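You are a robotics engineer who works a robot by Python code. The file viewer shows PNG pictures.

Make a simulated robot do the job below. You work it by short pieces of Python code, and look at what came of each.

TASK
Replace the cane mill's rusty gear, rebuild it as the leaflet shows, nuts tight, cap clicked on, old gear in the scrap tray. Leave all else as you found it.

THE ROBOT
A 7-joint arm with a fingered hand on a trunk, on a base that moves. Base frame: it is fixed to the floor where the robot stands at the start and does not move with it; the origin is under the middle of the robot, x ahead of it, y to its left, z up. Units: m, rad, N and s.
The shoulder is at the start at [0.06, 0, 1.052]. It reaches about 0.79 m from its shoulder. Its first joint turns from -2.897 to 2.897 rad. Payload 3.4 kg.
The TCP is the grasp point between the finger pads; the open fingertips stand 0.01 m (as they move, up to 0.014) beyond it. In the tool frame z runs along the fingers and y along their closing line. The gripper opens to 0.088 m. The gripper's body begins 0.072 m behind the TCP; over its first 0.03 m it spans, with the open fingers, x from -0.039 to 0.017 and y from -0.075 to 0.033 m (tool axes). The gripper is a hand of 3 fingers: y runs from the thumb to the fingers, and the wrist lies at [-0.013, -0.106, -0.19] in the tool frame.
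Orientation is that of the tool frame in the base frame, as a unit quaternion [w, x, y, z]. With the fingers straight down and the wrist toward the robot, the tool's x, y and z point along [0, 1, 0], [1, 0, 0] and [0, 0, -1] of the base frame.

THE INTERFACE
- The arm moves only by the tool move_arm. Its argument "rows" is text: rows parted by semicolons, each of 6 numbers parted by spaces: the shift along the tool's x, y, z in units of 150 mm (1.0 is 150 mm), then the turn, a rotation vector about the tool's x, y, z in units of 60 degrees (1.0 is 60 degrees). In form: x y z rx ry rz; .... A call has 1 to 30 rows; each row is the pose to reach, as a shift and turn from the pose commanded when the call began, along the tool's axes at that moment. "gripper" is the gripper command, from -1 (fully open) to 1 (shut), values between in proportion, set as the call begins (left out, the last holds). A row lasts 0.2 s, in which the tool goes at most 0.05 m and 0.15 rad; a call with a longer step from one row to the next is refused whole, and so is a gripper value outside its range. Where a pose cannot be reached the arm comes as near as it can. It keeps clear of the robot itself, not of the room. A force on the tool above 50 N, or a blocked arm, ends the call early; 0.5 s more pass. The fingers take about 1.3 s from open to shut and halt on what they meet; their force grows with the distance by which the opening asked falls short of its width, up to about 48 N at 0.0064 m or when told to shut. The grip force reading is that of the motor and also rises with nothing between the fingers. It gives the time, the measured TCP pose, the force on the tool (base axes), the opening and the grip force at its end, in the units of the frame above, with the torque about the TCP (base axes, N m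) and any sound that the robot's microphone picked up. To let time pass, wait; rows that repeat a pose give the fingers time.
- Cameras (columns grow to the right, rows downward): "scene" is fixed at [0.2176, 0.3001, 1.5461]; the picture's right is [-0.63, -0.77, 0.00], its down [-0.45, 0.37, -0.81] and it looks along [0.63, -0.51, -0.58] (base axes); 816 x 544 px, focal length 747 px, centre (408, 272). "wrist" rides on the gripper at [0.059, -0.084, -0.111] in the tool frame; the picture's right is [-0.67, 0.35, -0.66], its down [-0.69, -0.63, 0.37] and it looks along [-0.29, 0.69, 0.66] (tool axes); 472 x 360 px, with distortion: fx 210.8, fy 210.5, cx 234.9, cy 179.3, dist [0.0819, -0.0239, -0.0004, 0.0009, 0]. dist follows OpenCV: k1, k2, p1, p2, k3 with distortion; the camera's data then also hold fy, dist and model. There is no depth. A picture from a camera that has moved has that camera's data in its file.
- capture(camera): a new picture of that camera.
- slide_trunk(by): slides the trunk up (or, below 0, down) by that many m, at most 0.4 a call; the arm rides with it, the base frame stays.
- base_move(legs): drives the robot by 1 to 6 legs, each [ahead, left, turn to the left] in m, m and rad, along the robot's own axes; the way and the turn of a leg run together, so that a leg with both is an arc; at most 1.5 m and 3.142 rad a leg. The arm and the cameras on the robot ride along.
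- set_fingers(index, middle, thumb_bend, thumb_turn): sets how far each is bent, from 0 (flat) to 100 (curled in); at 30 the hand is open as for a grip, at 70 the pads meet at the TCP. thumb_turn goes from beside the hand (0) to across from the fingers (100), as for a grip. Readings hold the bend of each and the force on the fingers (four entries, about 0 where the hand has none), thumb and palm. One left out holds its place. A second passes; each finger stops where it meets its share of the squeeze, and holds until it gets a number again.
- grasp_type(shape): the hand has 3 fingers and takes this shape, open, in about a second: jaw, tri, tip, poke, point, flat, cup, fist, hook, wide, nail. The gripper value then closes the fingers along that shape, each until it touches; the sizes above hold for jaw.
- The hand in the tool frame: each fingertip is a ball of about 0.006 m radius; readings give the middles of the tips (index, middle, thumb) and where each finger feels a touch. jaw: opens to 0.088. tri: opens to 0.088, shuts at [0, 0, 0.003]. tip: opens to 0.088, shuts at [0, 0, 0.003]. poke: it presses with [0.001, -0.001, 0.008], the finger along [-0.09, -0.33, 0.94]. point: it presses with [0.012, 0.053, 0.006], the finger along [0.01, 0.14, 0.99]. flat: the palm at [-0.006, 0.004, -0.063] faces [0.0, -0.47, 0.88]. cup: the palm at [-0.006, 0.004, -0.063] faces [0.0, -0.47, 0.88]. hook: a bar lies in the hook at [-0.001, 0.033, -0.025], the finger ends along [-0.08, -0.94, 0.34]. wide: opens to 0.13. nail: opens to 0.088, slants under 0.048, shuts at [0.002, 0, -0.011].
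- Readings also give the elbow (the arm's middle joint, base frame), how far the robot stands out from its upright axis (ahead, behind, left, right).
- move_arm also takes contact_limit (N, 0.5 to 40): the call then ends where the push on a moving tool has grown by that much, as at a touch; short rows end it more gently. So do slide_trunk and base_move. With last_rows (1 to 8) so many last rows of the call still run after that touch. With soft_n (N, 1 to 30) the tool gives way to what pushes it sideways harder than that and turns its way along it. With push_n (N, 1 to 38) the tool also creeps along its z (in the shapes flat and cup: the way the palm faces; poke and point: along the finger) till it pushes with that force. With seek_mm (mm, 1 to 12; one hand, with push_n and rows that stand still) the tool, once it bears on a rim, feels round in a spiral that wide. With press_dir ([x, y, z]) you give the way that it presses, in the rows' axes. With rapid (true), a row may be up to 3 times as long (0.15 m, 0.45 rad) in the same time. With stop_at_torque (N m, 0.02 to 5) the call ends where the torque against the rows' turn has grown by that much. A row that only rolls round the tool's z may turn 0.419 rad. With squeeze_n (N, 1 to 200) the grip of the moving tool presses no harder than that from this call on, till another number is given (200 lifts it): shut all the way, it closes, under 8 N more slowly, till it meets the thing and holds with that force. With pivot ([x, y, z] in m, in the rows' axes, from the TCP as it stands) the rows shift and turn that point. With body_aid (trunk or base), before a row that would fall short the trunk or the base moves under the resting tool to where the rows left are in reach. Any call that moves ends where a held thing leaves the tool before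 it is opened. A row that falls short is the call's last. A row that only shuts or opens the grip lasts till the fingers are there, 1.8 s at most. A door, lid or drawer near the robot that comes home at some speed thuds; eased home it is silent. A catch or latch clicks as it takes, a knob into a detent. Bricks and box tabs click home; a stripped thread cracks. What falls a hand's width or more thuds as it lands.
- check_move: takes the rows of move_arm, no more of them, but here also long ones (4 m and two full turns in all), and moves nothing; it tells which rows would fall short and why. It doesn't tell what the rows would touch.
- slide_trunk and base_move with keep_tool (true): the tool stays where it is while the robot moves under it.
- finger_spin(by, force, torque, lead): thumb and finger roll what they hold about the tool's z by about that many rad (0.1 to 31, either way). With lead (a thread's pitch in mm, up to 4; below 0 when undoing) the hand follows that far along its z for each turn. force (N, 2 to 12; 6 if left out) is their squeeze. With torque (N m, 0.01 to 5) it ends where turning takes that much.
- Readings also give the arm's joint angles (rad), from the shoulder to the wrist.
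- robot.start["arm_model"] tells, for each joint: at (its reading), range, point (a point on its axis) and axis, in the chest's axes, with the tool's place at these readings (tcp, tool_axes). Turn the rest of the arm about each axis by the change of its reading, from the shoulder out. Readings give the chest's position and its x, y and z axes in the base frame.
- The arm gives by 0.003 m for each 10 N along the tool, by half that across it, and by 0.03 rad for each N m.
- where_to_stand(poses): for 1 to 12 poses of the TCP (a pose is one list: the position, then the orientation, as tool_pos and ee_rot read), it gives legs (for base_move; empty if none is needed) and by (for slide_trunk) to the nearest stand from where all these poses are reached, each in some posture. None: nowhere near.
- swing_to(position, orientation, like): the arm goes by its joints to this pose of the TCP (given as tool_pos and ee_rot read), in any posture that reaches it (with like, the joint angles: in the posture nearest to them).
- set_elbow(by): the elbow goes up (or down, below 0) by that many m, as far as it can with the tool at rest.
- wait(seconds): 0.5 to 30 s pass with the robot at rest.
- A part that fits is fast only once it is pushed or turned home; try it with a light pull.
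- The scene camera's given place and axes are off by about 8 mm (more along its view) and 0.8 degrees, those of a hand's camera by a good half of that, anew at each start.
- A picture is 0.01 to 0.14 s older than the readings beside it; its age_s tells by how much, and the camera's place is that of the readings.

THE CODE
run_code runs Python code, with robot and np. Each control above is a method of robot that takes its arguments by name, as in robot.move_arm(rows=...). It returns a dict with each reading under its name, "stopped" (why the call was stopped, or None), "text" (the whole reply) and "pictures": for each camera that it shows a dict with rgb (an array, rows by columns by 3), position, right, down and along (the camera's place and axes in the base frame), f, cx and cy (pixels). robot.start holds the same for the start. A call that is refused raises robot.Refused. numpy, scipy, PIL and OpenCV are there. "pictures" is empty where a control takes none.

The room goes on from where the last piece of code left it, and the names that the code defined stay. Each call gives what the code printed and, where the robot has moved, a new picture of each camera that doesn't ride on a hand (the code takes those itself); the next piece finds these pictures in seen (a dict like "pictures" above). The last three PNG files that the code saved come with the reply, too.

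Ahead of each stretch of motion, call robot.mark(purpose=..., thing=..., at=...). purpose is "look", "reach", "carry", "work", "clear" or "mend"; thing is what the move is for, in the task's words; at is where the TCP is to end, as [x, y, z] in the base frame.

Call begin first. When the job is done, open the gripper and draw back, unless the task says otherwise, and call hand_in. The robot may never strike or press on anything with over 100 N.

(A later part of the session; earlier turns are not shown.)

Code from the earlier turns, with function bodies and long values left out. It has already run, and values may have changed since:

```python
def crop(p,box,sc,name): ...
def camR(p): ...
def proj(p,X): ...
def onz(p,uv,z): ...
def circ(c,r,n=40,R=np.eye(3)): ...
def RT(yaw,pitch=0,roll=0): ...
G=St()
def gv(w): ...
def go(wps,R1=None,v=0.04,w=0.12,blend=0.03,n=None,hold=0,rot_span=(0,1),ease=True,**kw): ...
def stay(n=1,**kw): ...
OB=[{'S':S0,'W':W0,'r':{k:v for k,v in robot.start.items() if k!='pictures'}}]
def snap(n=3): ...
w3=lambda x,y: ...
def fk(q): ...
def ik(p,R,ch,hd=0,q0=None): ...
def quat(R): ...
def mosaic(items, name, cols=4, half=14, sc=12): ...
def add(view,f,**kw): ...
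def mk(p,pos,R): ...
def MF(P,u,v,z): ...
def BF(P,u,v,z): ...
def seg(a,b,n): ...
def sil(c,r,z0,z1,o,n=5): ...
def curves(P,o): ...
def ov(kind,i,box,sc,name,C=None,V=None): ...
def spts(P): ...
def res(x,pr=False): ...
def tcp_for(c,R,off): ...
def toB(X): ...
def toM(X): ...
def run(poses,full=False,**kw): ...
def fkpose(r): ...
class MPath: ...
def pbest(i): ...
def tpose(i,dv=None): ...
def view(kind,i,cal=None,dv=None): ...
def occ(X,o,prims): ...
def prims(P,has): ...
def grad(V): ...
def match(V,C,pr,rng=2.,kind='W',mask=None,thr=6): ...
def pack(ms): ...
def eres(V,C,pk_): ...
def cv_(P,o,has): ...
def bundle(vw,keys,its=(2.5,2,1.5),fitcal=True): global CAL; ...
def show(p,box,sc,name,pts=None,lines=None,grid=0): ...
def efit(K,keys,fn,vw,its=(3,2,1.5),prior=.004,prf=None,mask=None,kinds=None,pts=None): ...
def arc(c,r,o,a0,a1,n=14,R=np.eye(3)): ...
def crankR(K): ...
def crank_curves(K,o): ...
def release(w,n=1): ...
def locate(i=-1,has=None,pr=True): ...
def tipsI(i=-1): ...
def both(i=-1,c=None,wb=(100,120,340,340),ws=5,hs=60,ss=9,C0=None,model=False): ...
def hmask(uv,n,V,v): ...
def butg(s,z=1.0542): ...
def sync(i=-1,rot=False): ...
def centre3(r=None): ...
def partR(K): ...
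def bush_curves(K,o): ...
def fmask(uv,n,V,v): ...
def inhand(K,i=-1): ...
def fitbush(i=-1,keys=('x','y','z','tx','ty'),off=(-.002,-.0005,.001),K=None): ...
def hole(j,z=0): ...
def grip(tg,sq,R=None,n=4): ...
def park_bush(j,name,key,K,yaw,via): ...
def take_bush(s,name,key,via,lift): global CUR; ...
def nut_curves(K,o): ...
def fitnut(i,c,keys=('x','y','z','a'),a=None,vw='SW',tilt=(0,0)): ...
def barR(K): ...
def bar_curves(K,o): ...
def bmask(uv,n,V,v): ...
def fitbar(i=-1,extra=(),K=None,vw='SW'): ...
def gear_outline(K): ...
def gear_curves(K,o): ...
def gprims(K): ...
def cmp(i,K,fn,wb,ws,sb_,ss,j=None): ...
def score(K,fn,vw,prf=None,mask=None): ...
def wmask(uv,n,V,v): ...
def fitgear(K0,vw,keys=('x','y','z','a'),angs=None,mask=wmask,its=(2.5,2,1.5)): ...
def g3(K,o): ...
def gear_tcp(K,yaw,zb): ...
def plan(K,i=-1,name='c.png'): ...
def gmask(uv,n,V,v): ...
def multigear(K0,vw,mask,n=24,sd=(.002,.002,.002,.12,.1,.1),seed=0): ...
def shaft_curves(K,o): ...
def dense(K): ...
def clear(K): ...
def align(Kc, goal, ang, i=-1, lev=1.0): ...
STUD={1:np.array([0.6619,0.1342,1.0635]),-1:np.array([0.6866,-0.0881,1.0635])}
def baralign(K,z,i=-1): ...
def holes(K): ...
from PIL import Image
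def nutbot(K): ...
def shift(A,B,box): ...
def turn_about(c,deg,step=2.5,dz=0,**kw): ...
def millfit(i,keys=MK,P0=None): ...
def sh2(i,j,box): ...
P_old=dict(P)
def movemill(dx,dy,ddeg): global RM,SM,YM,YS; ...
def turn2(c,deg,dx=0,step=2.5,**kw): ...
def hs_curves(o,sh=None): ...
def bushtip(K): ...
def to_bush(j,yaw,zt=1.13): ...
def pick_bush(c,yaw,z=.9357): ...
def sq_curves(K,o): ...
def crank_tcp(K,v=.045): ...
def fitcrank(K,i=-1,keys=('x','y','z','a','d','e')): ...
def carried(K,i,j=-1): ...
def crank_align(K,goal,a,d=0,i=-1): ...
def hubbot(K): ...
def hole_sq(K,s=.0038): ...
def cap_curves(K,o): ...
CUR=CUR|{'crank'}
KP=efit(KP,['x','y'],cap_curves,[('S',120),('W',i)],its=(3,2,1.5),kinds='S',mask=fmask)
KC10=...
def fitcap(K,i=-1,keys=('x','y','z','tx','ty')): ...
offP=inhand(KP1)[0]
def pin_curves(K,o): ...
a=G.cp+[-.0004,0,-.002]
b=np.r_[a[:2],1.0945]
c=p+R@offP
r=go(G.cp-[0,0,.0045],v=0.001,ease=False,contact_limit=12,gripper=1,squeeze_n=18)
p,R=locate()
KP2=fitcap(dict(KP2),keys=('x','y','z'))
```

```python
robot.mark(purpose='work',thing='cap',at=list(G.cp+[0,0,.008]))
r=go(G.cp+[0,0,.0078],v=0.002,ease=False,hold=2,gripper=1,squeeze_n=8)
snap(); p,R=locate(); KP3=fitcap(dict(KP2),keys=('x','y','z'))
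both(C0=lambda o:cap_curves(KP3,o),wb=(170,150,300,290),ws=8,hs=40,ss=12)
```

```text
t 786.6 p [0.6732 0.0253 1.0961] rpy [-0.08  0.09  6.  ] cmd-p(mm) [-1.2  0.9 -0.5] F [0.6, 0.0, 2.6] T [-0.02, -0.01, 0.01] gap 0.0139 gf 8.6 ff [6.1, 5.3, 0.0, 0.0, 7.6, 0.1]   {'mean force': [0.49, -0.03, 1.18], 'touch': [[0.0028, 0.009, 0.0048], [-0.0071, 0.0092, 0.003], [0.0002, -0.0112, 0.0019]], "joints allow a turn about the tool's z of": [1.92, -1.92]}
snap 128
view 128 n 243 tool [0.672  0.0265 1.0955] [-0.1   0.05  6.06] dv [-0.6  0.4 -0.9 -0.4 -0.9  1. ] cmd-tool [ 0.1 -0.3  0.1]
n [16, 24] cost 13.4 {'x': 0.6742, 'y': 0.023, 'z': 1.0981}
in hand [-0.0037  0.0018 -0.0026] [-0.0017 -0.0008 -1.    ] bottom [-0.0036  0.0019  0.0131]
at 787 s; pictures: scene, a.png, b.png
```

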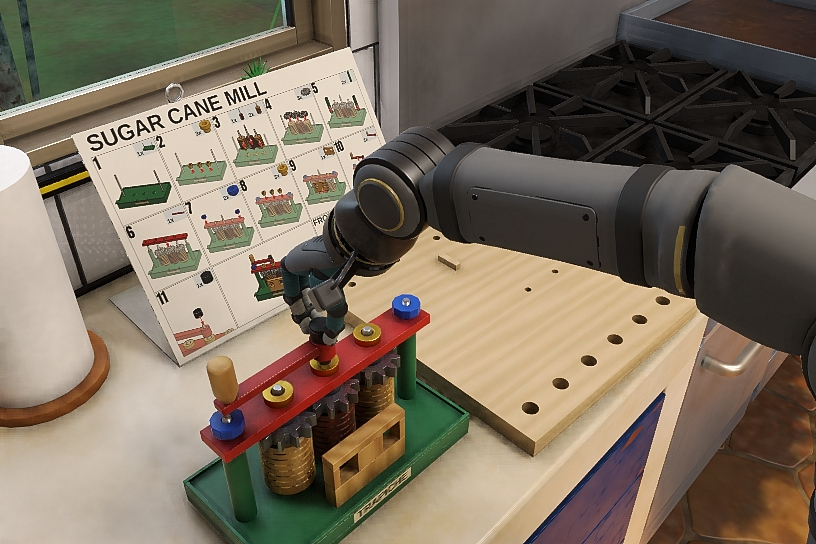

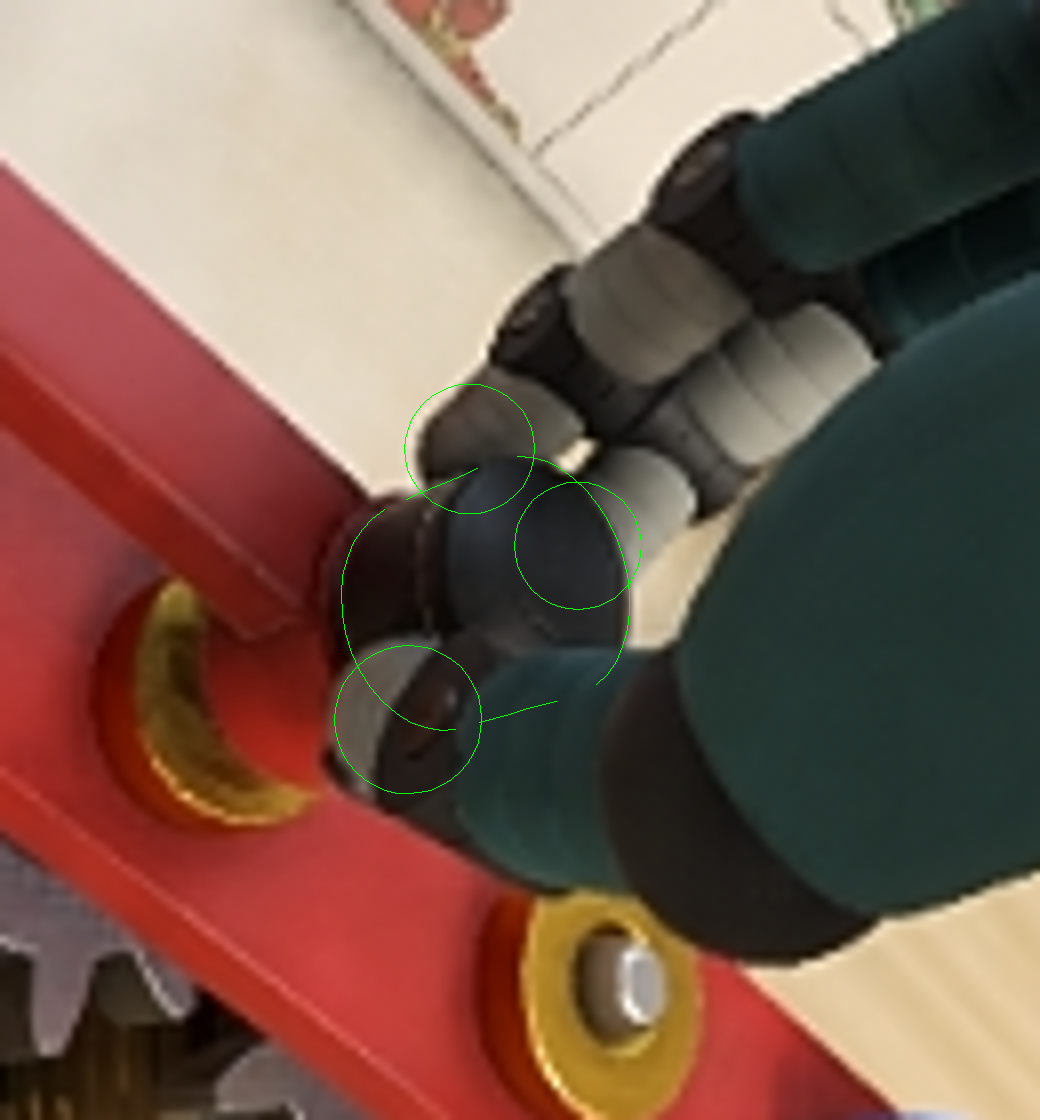

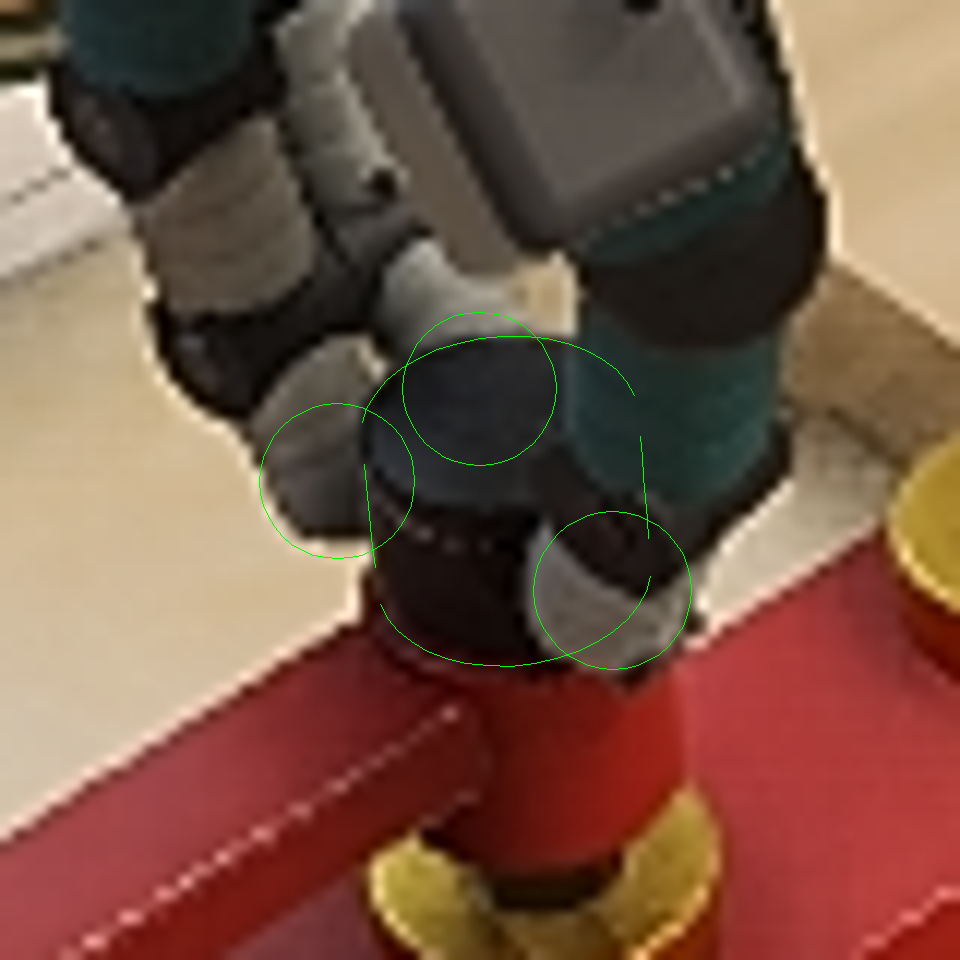

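```python
r=go(G.cp+[0,0,.0026],v=0.001,ease=False,hold=3)
snap(); p,R=locate(); KP3=fitcap(dict(KP3),keys=('x','y','z'))
both(C0=lambda o:cap_curves(KP3,o),wb=(170,150,300,290),ws=8,hs=40,ss=12)
```

```text
t 788.0 p [0.6716 0.0257 1.0968] rpy [-0.08  0.09  6.  ] cmd-p(mm) [0.4 0.5 1.4] F [0.6, -0.1, -3.5] T [0.02, -0.03, 0.04] gap 0.0137 gf 7.9 ff [5.8, 4.7, 0.1, 0.1, 7.1, 0.0]   {'mean force': [0.25, 0.24, -1.95], 'touch': [[0.0022, 0.0095, 0.0039], [-0.0068, 0.0089, 0.0034], [-0.0001, -0.0115, 0.0023]], "joints allow a turn about the tool's z of": [1.92, -1.92]}
snap 129
view 129 n 247 tool [0.6719 0.0263 1.0962] [-0.07  0.07  6.02] dv [-0.4  0.1 -0.7 -0.7 -1.3  1.2] cmd-tool [ 0.1 -0.1  2. ]
n [16, 24] cost 13.9 {'x': 0.6739, 'y': 0.0229, 'z': 1.0981}
in hand [-0.0036  0.0016 -0.0019] [-0.0013 -0.0012 -1.    ] bottom [-0.0036  0.0016  0.0138]
at 788 s; pictures: scene, a.png, b.png
```

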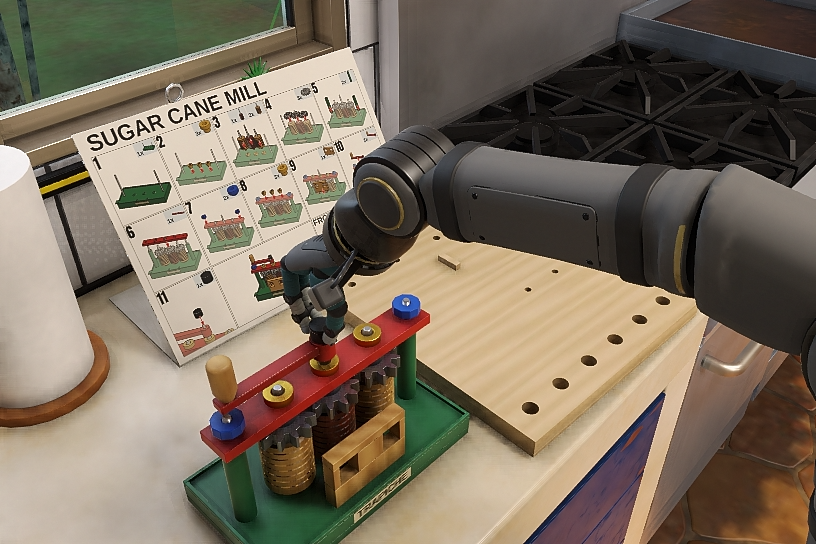

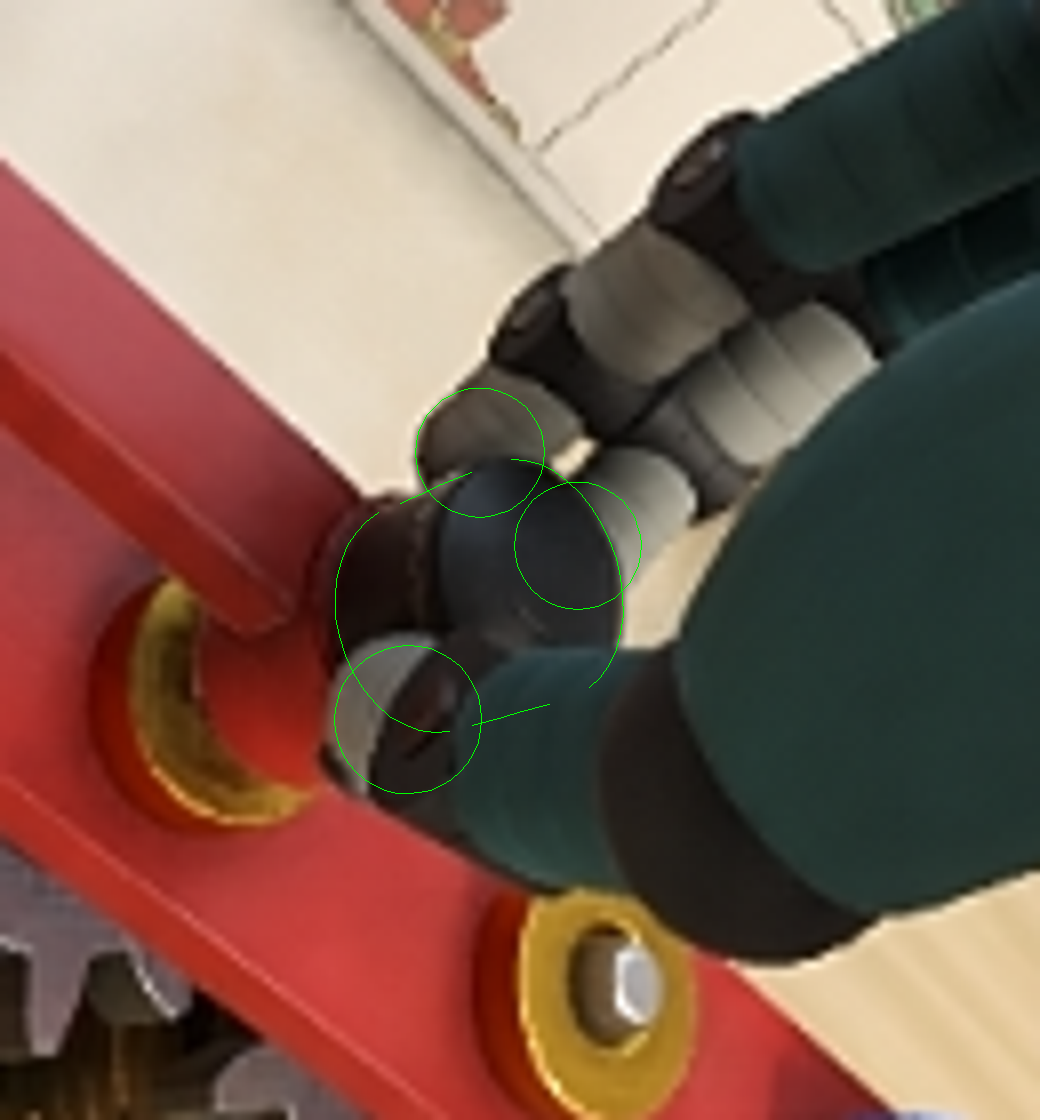

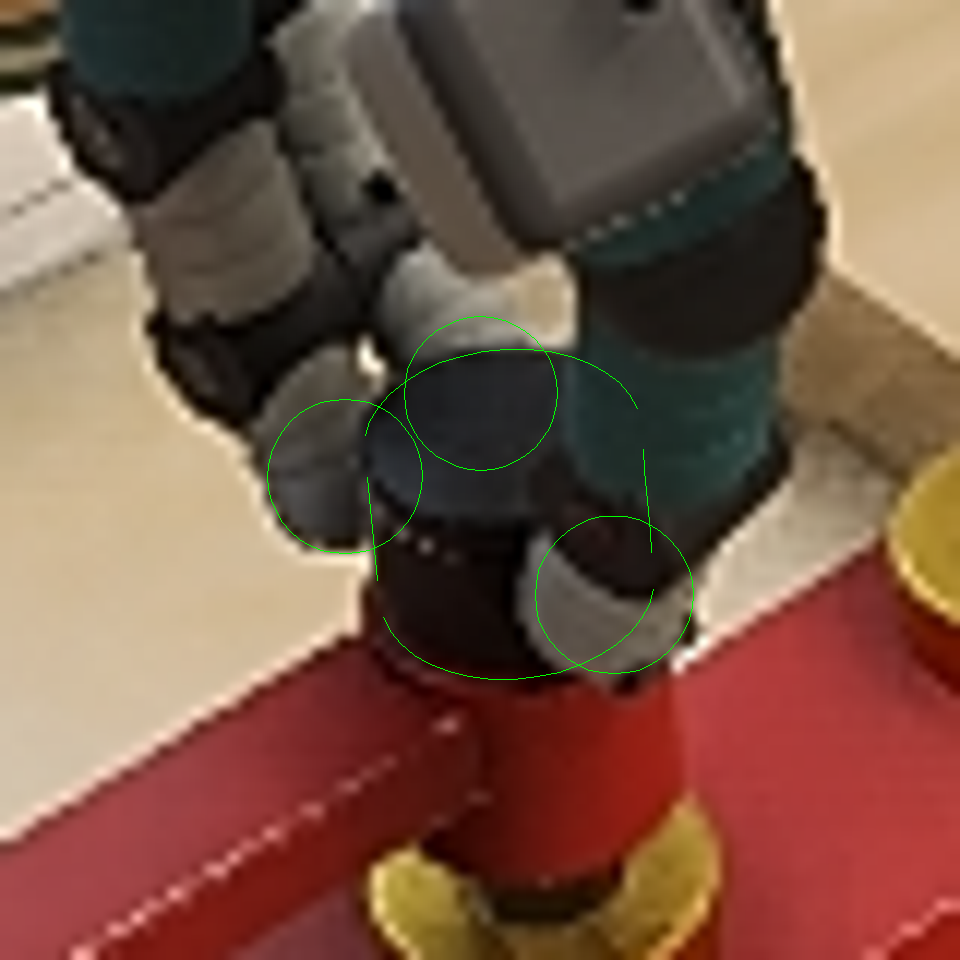

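```python
end=np.array([.615,-.03,1.20])
robot.mark(purpose='clear',thing='cap',at=list(end))
release(0.042); CUR=CUR|{'cap'}
go([G.cp+[0,0,.06],end],v=0.04,blend=[0.035],gripper=-1,hold=1)
snap(5); locate(); i=len(OB)-1
box=(170,280,480,544)
ims=[Image.fromarray(OB[k]['S']['rgb']).crop(box).resize((930,792),Image.LANCZOS) for k in (0,i)]
im=Image.new('RGB',(1860,792)); [im.paste(x,(k*930,0)) for k,x in enumerate(ims)]; im.save('a.png')
crop(OB[i]['W'],(0,0,472,360),2.6,'b.png')
Image.fromarray(OB[0]['S']['rgb']).save('c.png')
print(millfit(i),P_old['mx'],P_old['my'],P_old['myaw'])
```

```text
t 789.6 p [0.672  0.0261 1.0978] rpy [0.01 0.16 6.  ] cmd-p(mm) [0.  0.1 0.4] F [-0.1, 0.9, 0.8] T [0.0, 0.03, 0.02] gap 0.0404 gf 0.2 ff [0.1, 0.0, 0.1, 0.0, 0.1, 0.1]   {'mean force': [0.17, 0.02, -0.55], "joints allow a turn about the tool's z of": [1.92, -1.92]}
t 791.1 p [ 0.6145 -0.0298  1.2003] rpy [0. 0. 6.] cmd-p(mm) [ 0.5 -0.2 -0.3] F [-0.5, 0.1, -0.2] T [0.01, 0.0, 0.02] gap 0.0821 gf 0.1 ff [0.0, 0.0, 0.1, 0.0, 0.1, 0.0]   {"joints allow a turn about the tool's z of": [1.745, -1.571]}
snap 130
view 130 n 351 tool [ 0.6145 -0.0285  1.1991] [-0.07 -0.    6.02] dv [-0.6  0.8 -0.8 -0.9 -1.1  1.1] cmd-tool [ 0.5 -1.5  0.9]
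(array([0.6724, 0.0232, 0.1175]), 116) 0.6747686068294327 0.02283583798458191 0.11001349236370488
at 793 s; pictures: scene, a.png, b.png, c.png
```

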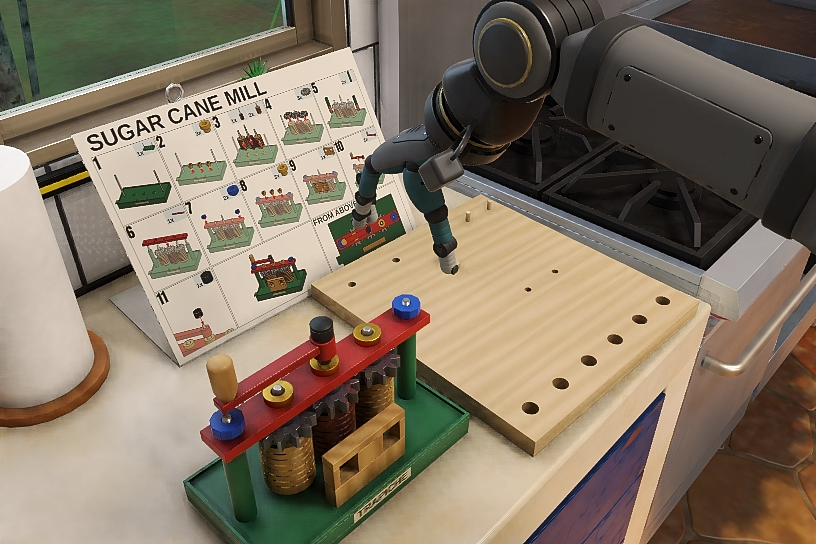

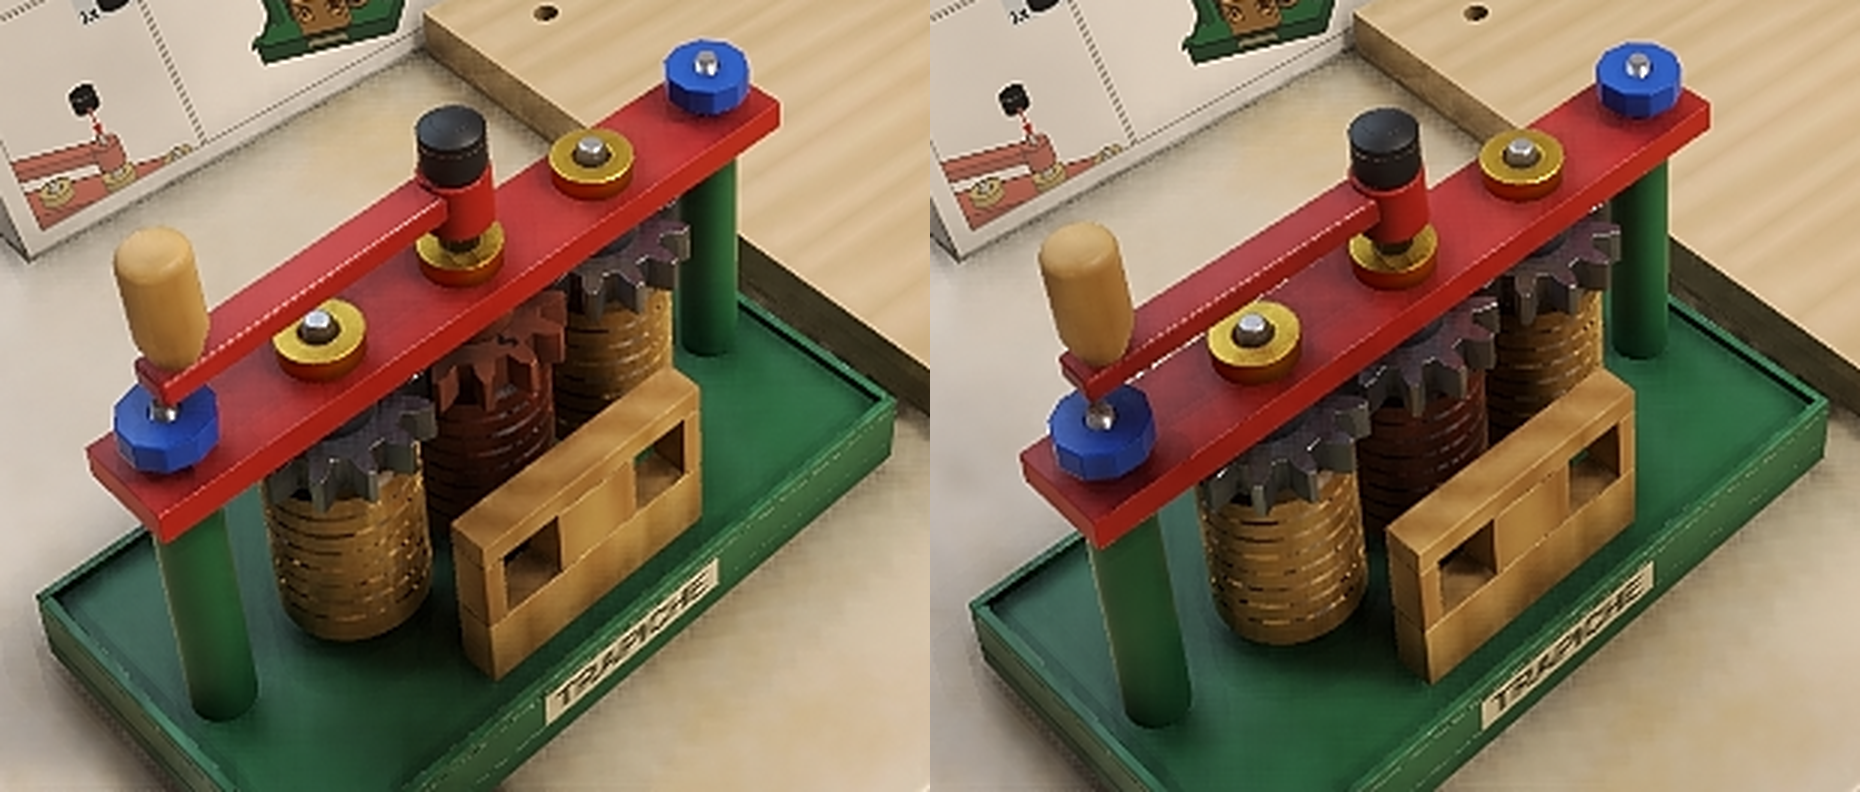

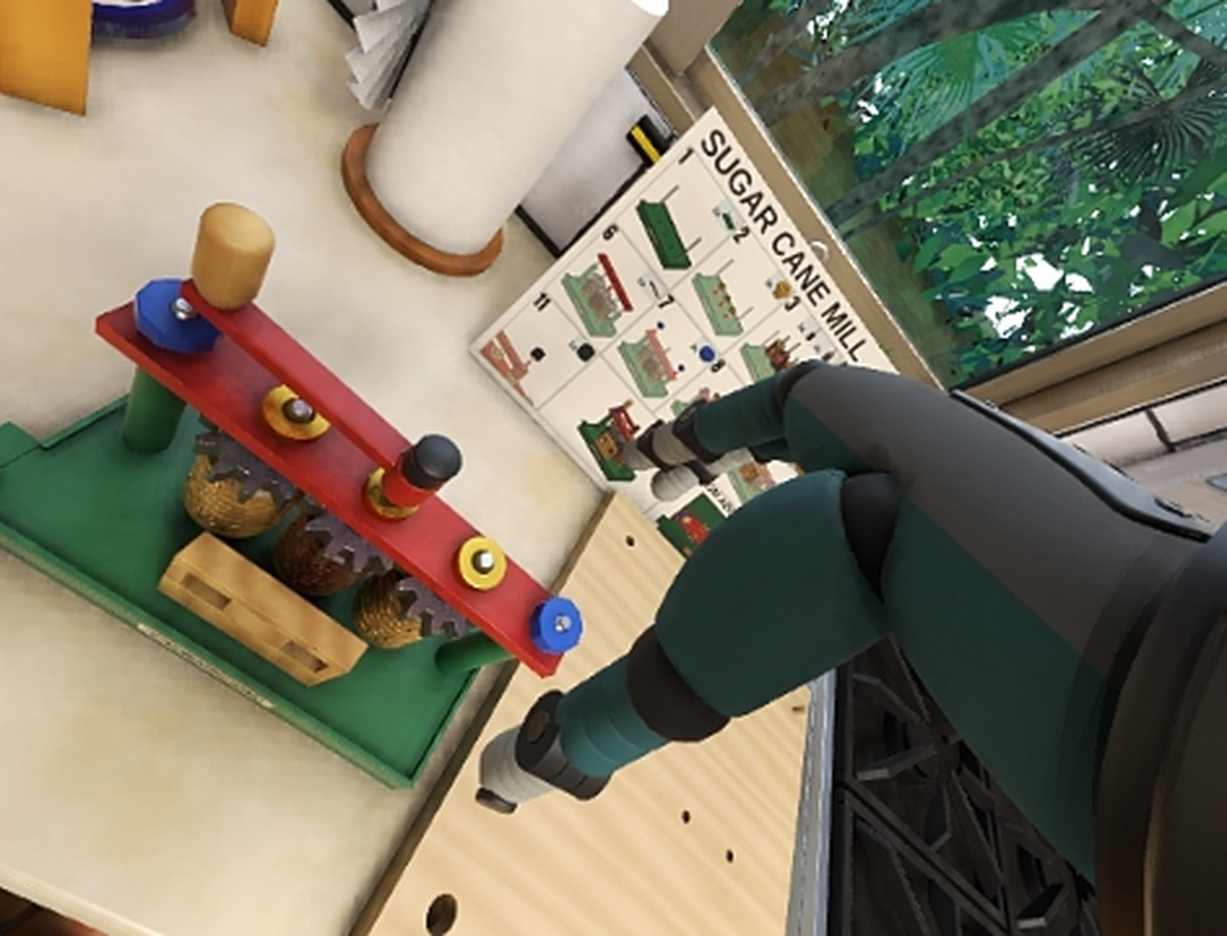

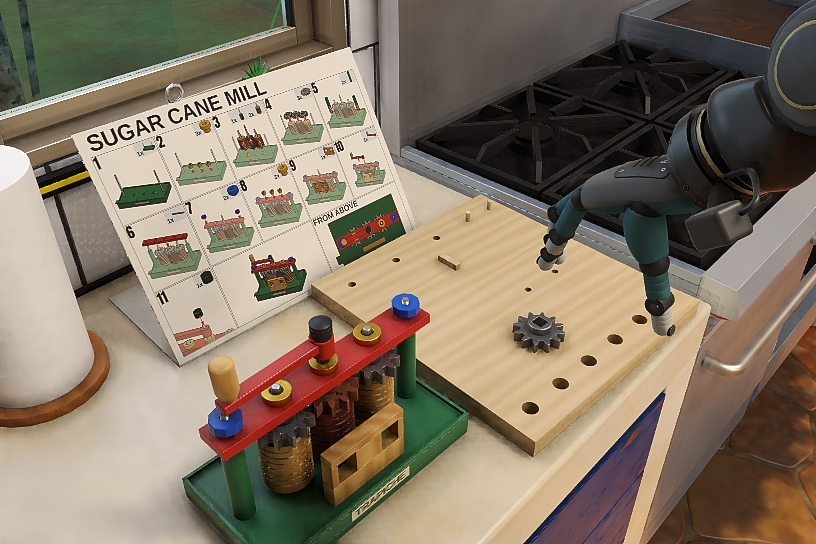

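```python
for i in (97,98,115,130):
    K=fitnut(i,np.r_[STUD[1][:2],1.060])
for i in (103,109,130):
    K=fitnut(i,np.r_[STUD[-1][:2],1.060])
best=None
for i in range(44,len(OB)):
    V=view('W',i); X=np.array([.575,.305,.92]); cc=(X-V['position'])@camR(V); uv=proj(V,X)[0]
    if cc[2]>.02 and np.hypot(cc[0],cc[1])<1.5*cc[2] and 10<uv[0]<462 and 10<uv[1]<350: best=i; print(i,OB[i]['r']['time_s'],uv.round())
if best: crop(OB[best]['W'],(0,0,472,360),2.4,'a.png')
```

```text
nut 97.6 {'x': 0.6586, 'y': 0.134, 'z': 1.0603, 'a': 0.36} ang 20.6
nut 89.9 {'x': 0.6584, 'y': 0.1341, 'z': 1.0603, 'a': 0.3635} ang 20.8
nut 91.3 {'x': 0.6582, 'y': 0.1341, 'z': 1.0607, 'a': 0.3906} ang 22.4
nut 67.1 {'x': 0.6582, 'y': 0.1341, 'z': 1.0604, 'a': 0.3674} ang 21.0
nut 90.6 {'x': 0.6846, 'y': -0.0873, 'z': 1.0604, 'a': 0.2177} ang 12.5
nut 59.4 {'x': 0.684, 'y': -0.0872, 'z': 1.0609, 'a': 0.219} ang 12.6
nut 121.0 {'x': 0.6845, 'y': -0.0876, 'z': 1.0605, 'a': 0.1965} ang 11.3
51 432.3 [220. 223.]
52 434.3 [233. 213.]
53 437.5 [192. 243.]
70 492.8 [172.  44.]
71 495.2 [176.  35.]
72 554.5 [177.  34.]
83 616.4 [ 78. 111.]
84 618.3 [ 80. 100.]
85 678.1 [84. 99.]
86 680.6 [ 20. 118.]
87 682.4 [ 22. 105.]
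88 684.1 [ 21. 104.]
at 793 s; pictures: a.png
```

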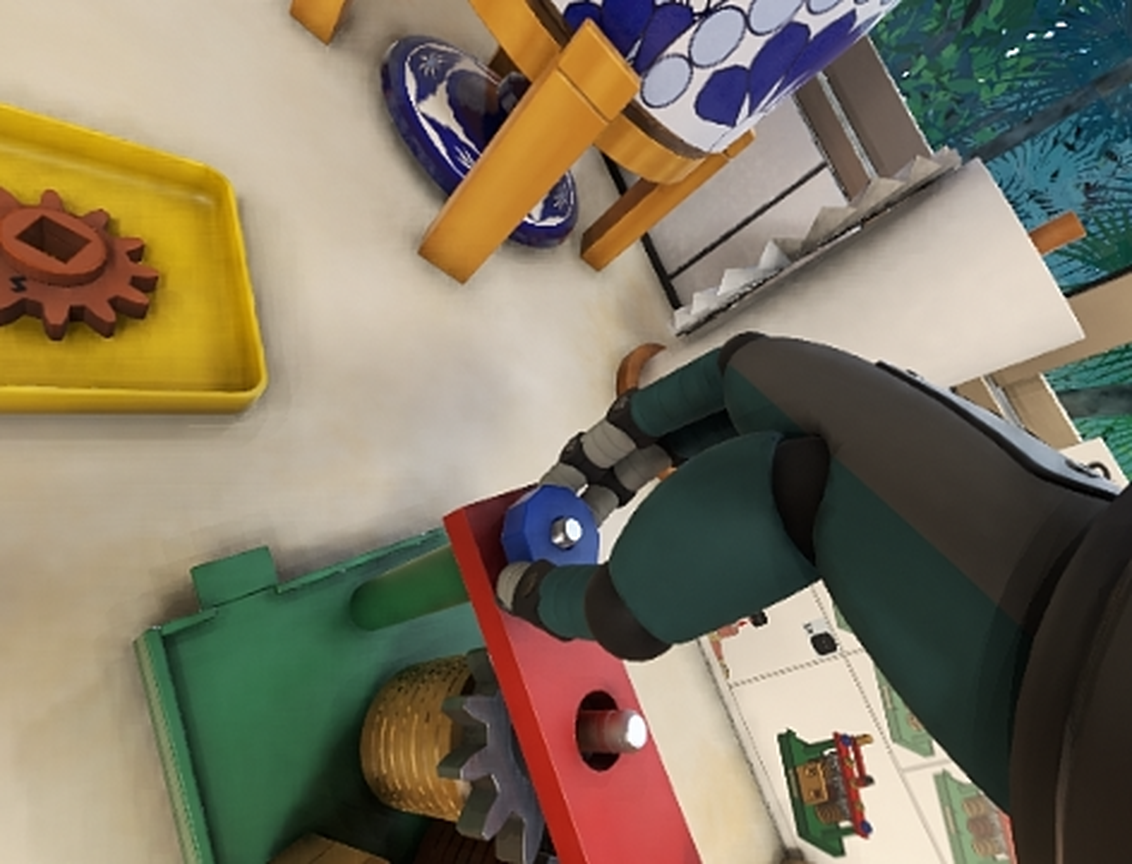

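```python
ims=[Image.fromarray((255*(OB[i]['W']['rgb']/255.)**.65).astype(np.uint8)).crop((200,195,262,257)).resize((590,590),Image.LANCZOS) for i in (88,89,90,91,77,78)]
im=Image.new('RGB',(1770,1180)); [im.paste(x,((k%3)*590,(k//3)*590)) for k,x in enumerate(ims)]; im.save('a.png')
ims=[Image.fromarray((255*(OB[i]['S']['rgb']/255.)**.65).astype(np.uint8)).crop((204,400,250,446)).resize((460,460),Image.LANCZOS) for i in (88,89,90,91)]
im=Image.new('RGB',(1840,460)); [im.paste(x,(k*460,0)) for k,x in enumerate(ims)]; im.save('b.png')
for r in G.log:
    if 684<r['time_s']<694: print(r['time_s'],r['fingertips'],r['bend'],r.get('heard'))
print([(r['time_s'],r['heard']) for r in G.log if r.get('heard')])
```

```text
684.1 [[0.0046, 0.015, 0.003], [-0.0097, 0.0147, 0.0029], [0.0006, -0.0191, 0.0017]] [62.0, 62.0, 57.0, 100.0] None
686.6 [[0.0046, 0.015, 0.003], [-0.0089, 0.0162, 0.0029], [-0.0024, -0.0187, 0.0019]] [62.0, 61.0, 60.0, 100.0] None
690.8 [[0.0033, 0.0142, 0.0025], [-0.0105, 0.0166, 0.0035], [0.0008, -0.0189, 0.0022]] [63.0, 61.0, 58.0, 100.0] None
693.3 [[0.0052, 0.0287, 0.003], [-0.0091, 0.0293, 0.003], [0.0007, -0.0298, 0.0018]] [49.0, 49.0, 49.0, 100.0] None
[(18.1, 'pop'), (784.6, 'snap')]
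at 793 s; pictures: a.png, b.png
```

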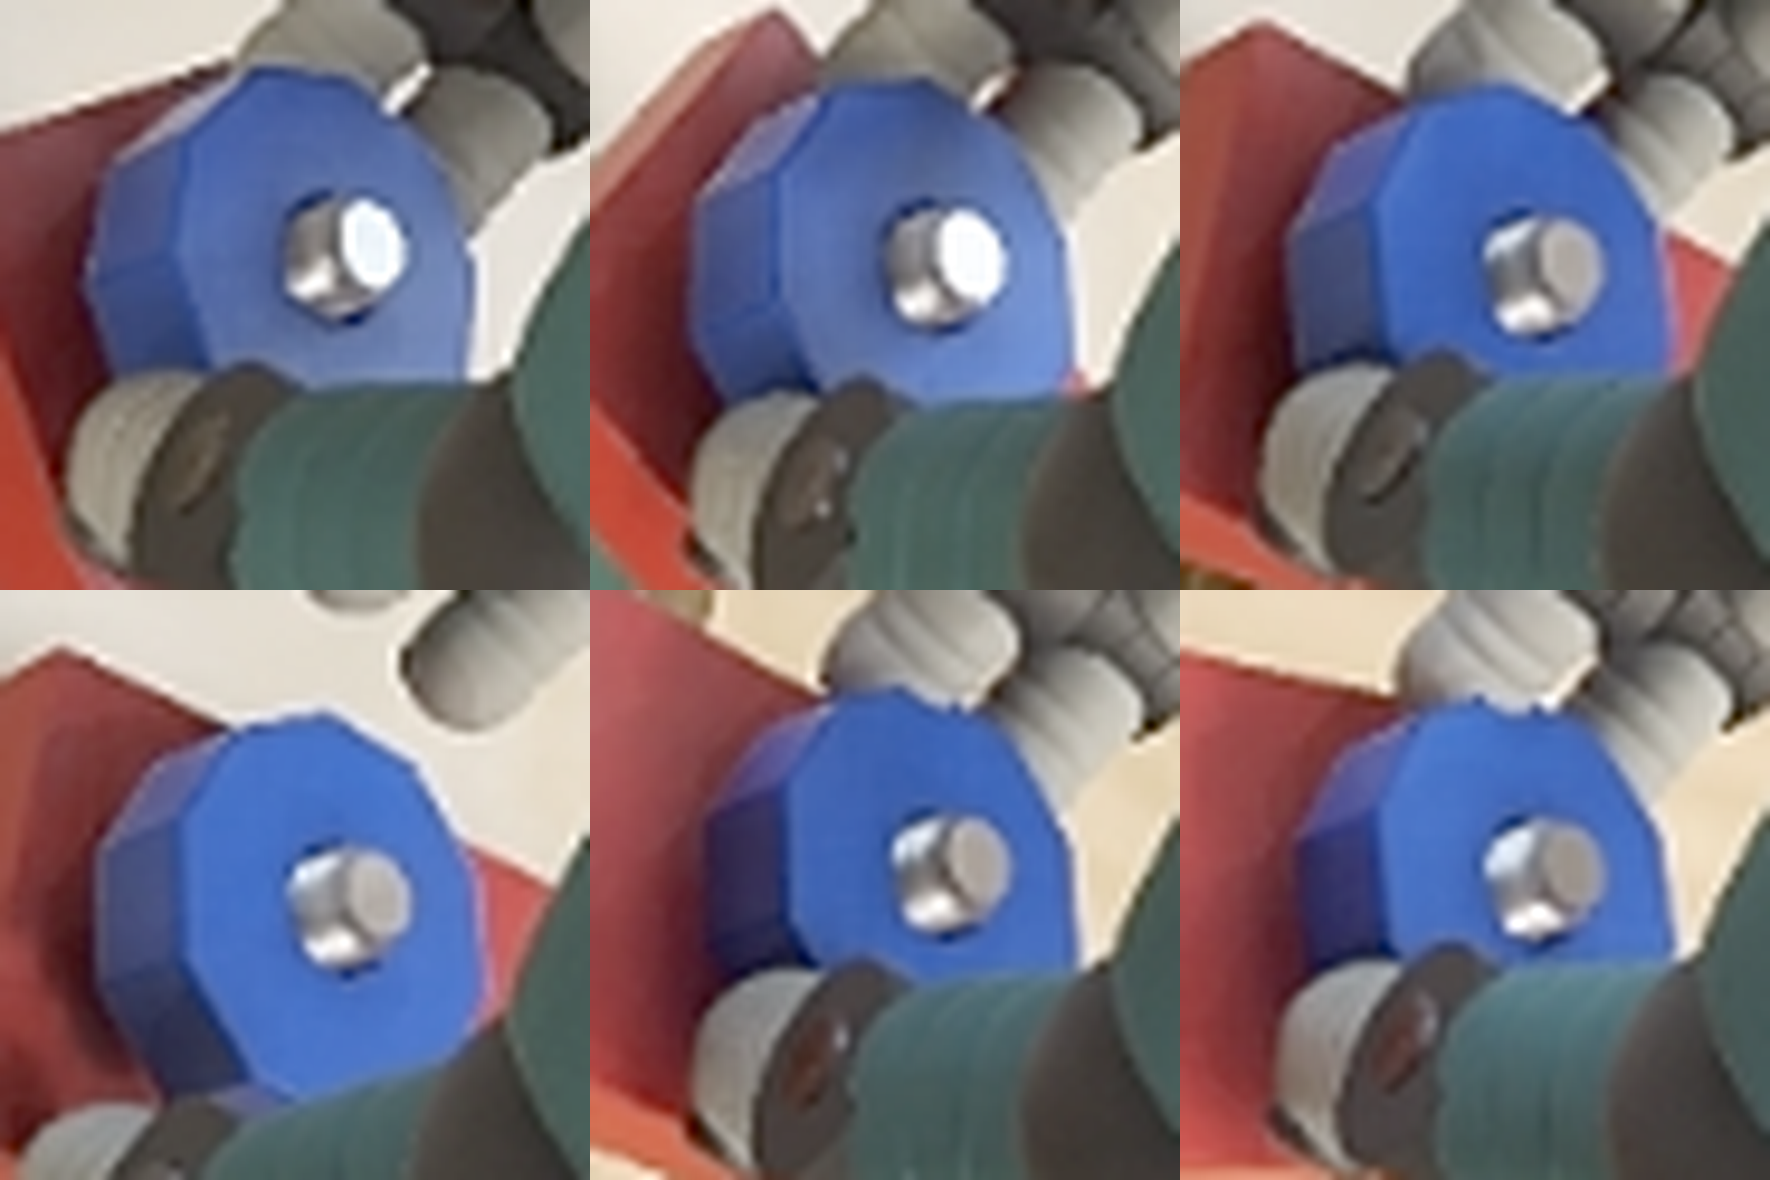

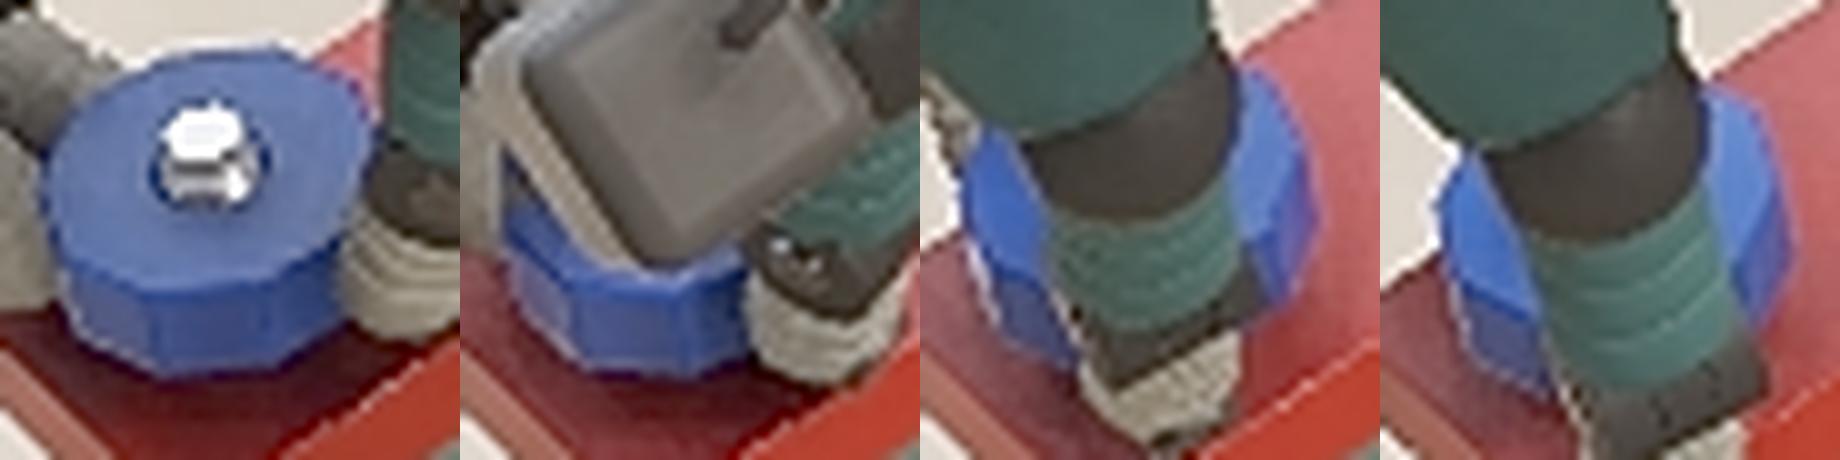

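```python
i=130
KC11=efit(KC10,['x','y','z','a','d'],crank_curves,[('S',i),('W',i)],its=(3,2,1.5),prior=dict(x=.001,y=.001,a=.05,d=.05),kinds='S',mask=hmask); print(np.degrees([KC11['a'],KC11['d']]))
def handle_curves(K,o,H=.036,shift=(0,0,0)):
    R=crankR(K); c=np.array([K['x'],K['y'],K['z']])+shift; m=lambda u,v,z:c+R@np.array([u,v,z]); C={}
    for z in (.006,.02,H-.003): C['r%f'%z]=circ(m(0,K['hd'],z),K['hdr'],24,R)
    C['top']=circ(m(0,K['hd'],H),.007,20,R); w=K['aw']
    for z in(-K['a1'],-K['a0']): C['a%f'%z]=np.array([m(-w,.07,z),m(-w,K['aL'],z),m(w,K['aL'],z),m(w,.07,z)])
    return C
V=view('S',i); ov('S',i,(190,340,270,450),9,'a.png',handle_curves(KC11,None,.039))
R=crankR(KC11); print(np.array([KC11[k] for k in 'xyz'])+R@[0,KC11['hd'],.039])
sh=np.array([.6622-.6585,.1338-.1341,0])
V=view('S',88); ov('S',88,(160,310,290,450),7,'b.png',handle_curves(KC11,None,.039,sh))
V=view('W',88); ov('W',88,(170,120,370,300),5,'c.png',handle_curves(KC11,None,.039,sh))
```

```text
n [123, 118] cost 50.8 {'x': 0.6724, 'y': 0.0238, 'z': 1.0842, 'a': 0.0731, 'd': -0.0396}
[ 4.1908 -2.2714]
[0.6649 0.1285 1.1191]
at 793 s; pictures: a.png, b.png, c.png
```

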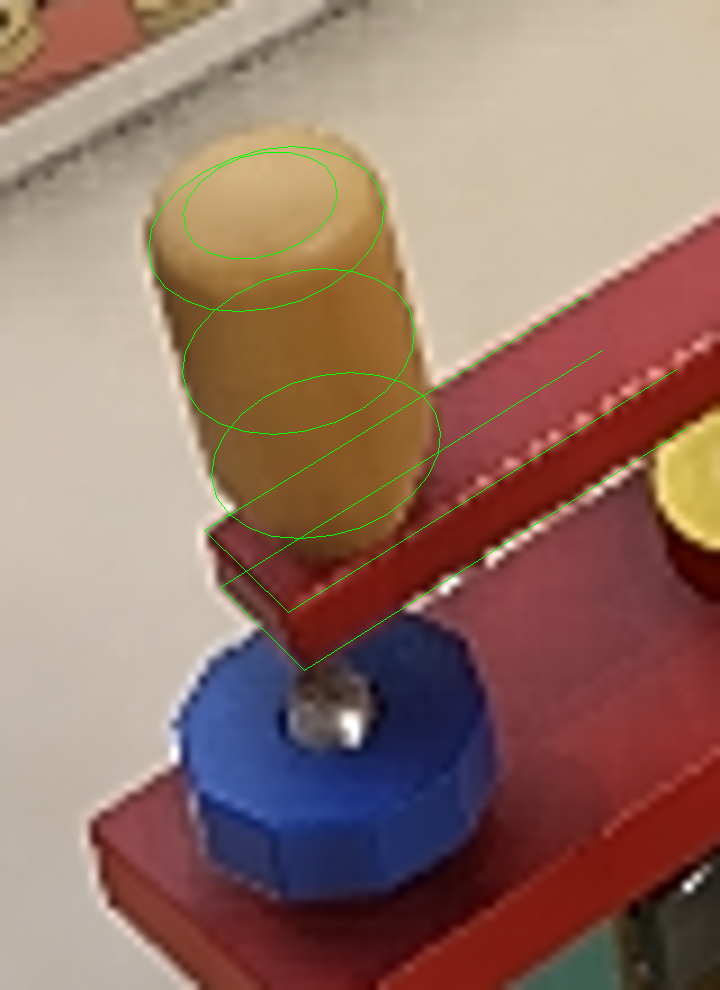

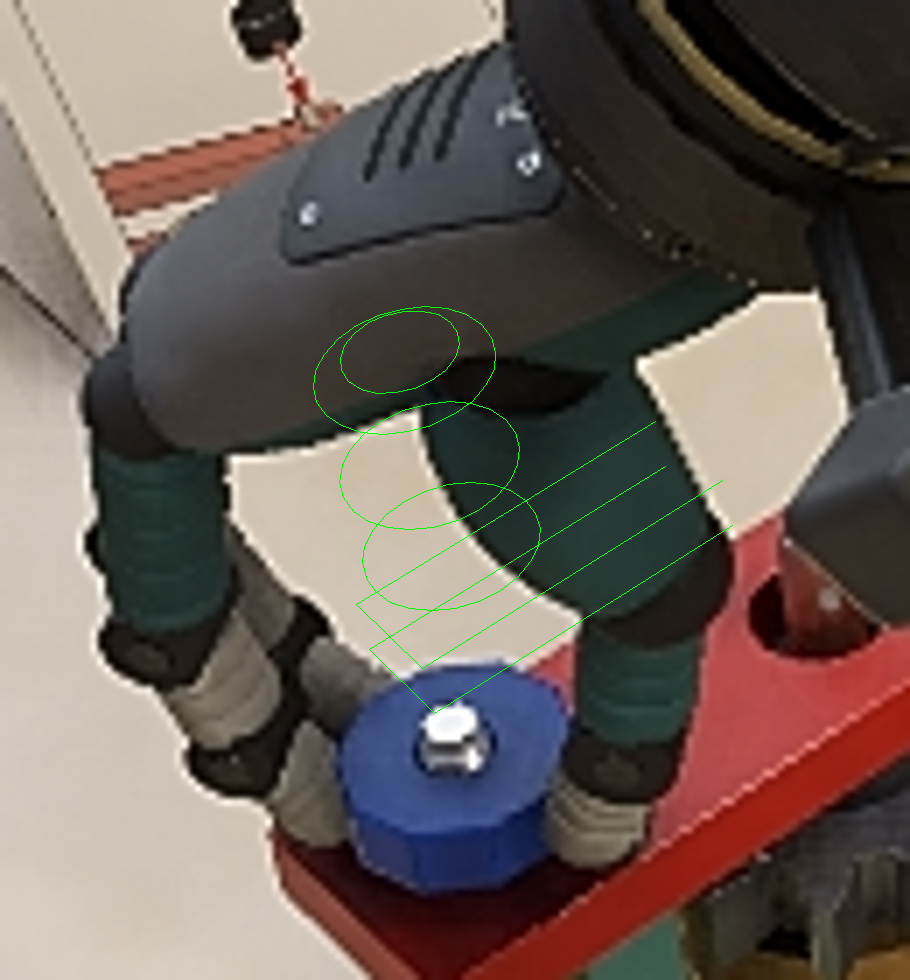

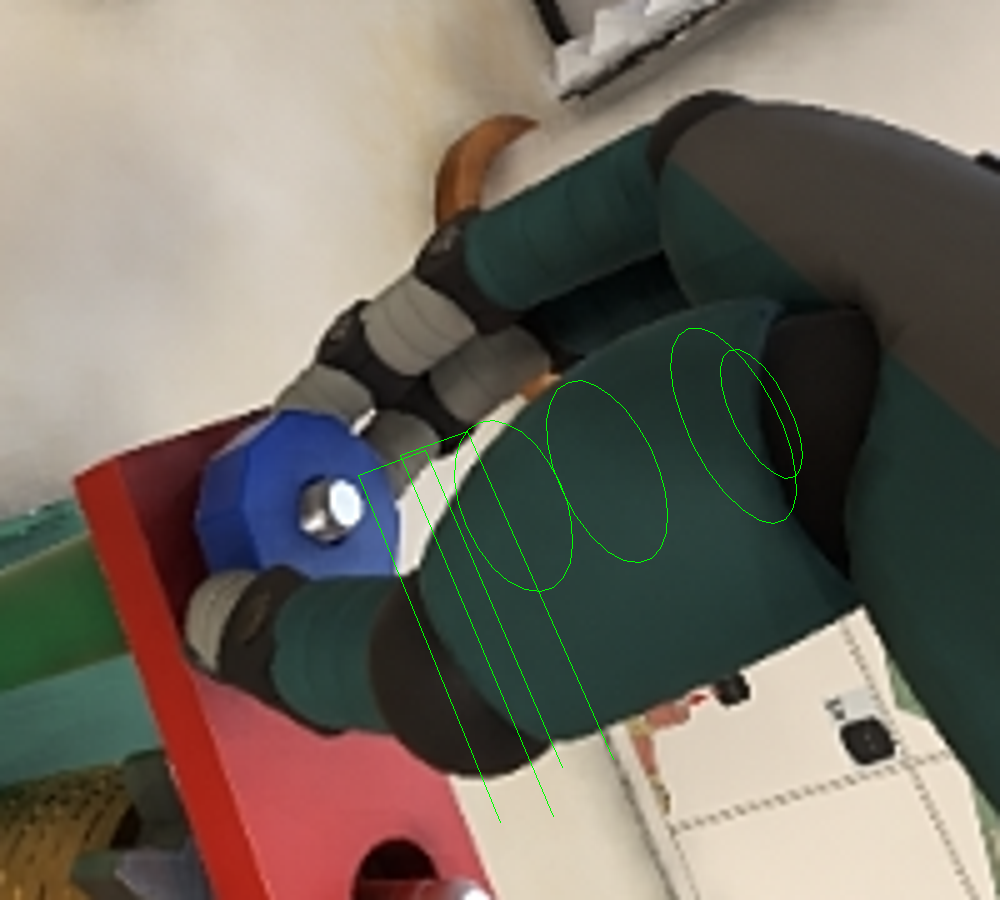

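```python
print('leaflet corner',onz(view('S',130),(180,365),.9015))
AX=np.array([.6728,.0236,0]); hd=np.array([.6649,.1283,1.1155]); Rh=RT(45); tg=tcp_for(hd,Rh,[-.0025,0,0])
robot.mark(purpose='mend',thing='crank',at=list(tg))
sync()
go([np.r_[tg[:2],1.175],tg],Rh,v=0.035,blend=[0.04],rot_span=(0,.75),gripper=gv(0.04))
snap(); sync()
ok=grip(tg,5,n=6); print(ok)
snap(); locate()
both(C0=lambda o:handle_curves(KC11,None,.042),wb=(120,110,340,330),ws=5,hs=70,ss=7)
```

```text
leaflet corner [0.9234 0.083  0.9015]
view 130 n 351 tool [ 0.6145 -0.0285  1.1991] [-0.07 -0.01  6.02] dv [-0.6  0.8 -0.8 -0.9 -1.2  1.1] cmd-tool [ 0.5 -1.5  0.9]
t 796.7 p [0.6645 0.1289 1.1144] rpy [-0.19  0.17 44.61] cmd-p(mm) [-1.4  1.2  1.1] F [-0.8, -0.2, -0.2] T [0.03, -0.03, 0.01] gap 0.0402 gf 0.0 ff [0.0, 0.0, 0.0, 0.0, 0.0, 0.0]   {"joints allow a turn about the tool's z of": [2.094, -1.222]}
snap 131
view 131 n 107 tool [0.664  0.1279 1.114 ] [-0.22  0.25 44.64] dv [-0.1 -0.9 -0.1 -1.  -0.2  0.2] cmd-tool [-0.9  2.1  1.5]
t 798.3 p [0.6647 0.1308 1.1157] rpy [-0.19  0.17 44.61] cmd-p(mm) [-1.6 -0.7 -0.2] F [0.3, 0.7, 0.7] T [0.01, 0.02, -0.01] gap 0.0138 gf 4.1 ff [3.9, 1.1, 0.1, 0.0, 3.9, 0.0]   {'mean force': [-0.22, 0.42, 0.32], 'touch': [[0.0032, 0.0077, 0.0037], [-0.0071, 0.0065, 0.0026], [-0.0011, -0.0134, 0.0031]], "joints allow a turn about the tool's z of": [2.094, -1.222]}
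True
snap 132
view 132 n 111 tool [0.6636 0.1303 1.1157] [-0.23  0.23 44.64] dv [-0.3  0.1 -0.2 -0.4 -0.1 -0. ] cmd-tool [-0.4 -0.3 -0.2]
at 798 s; pictures: scene, a.png, b.png
```

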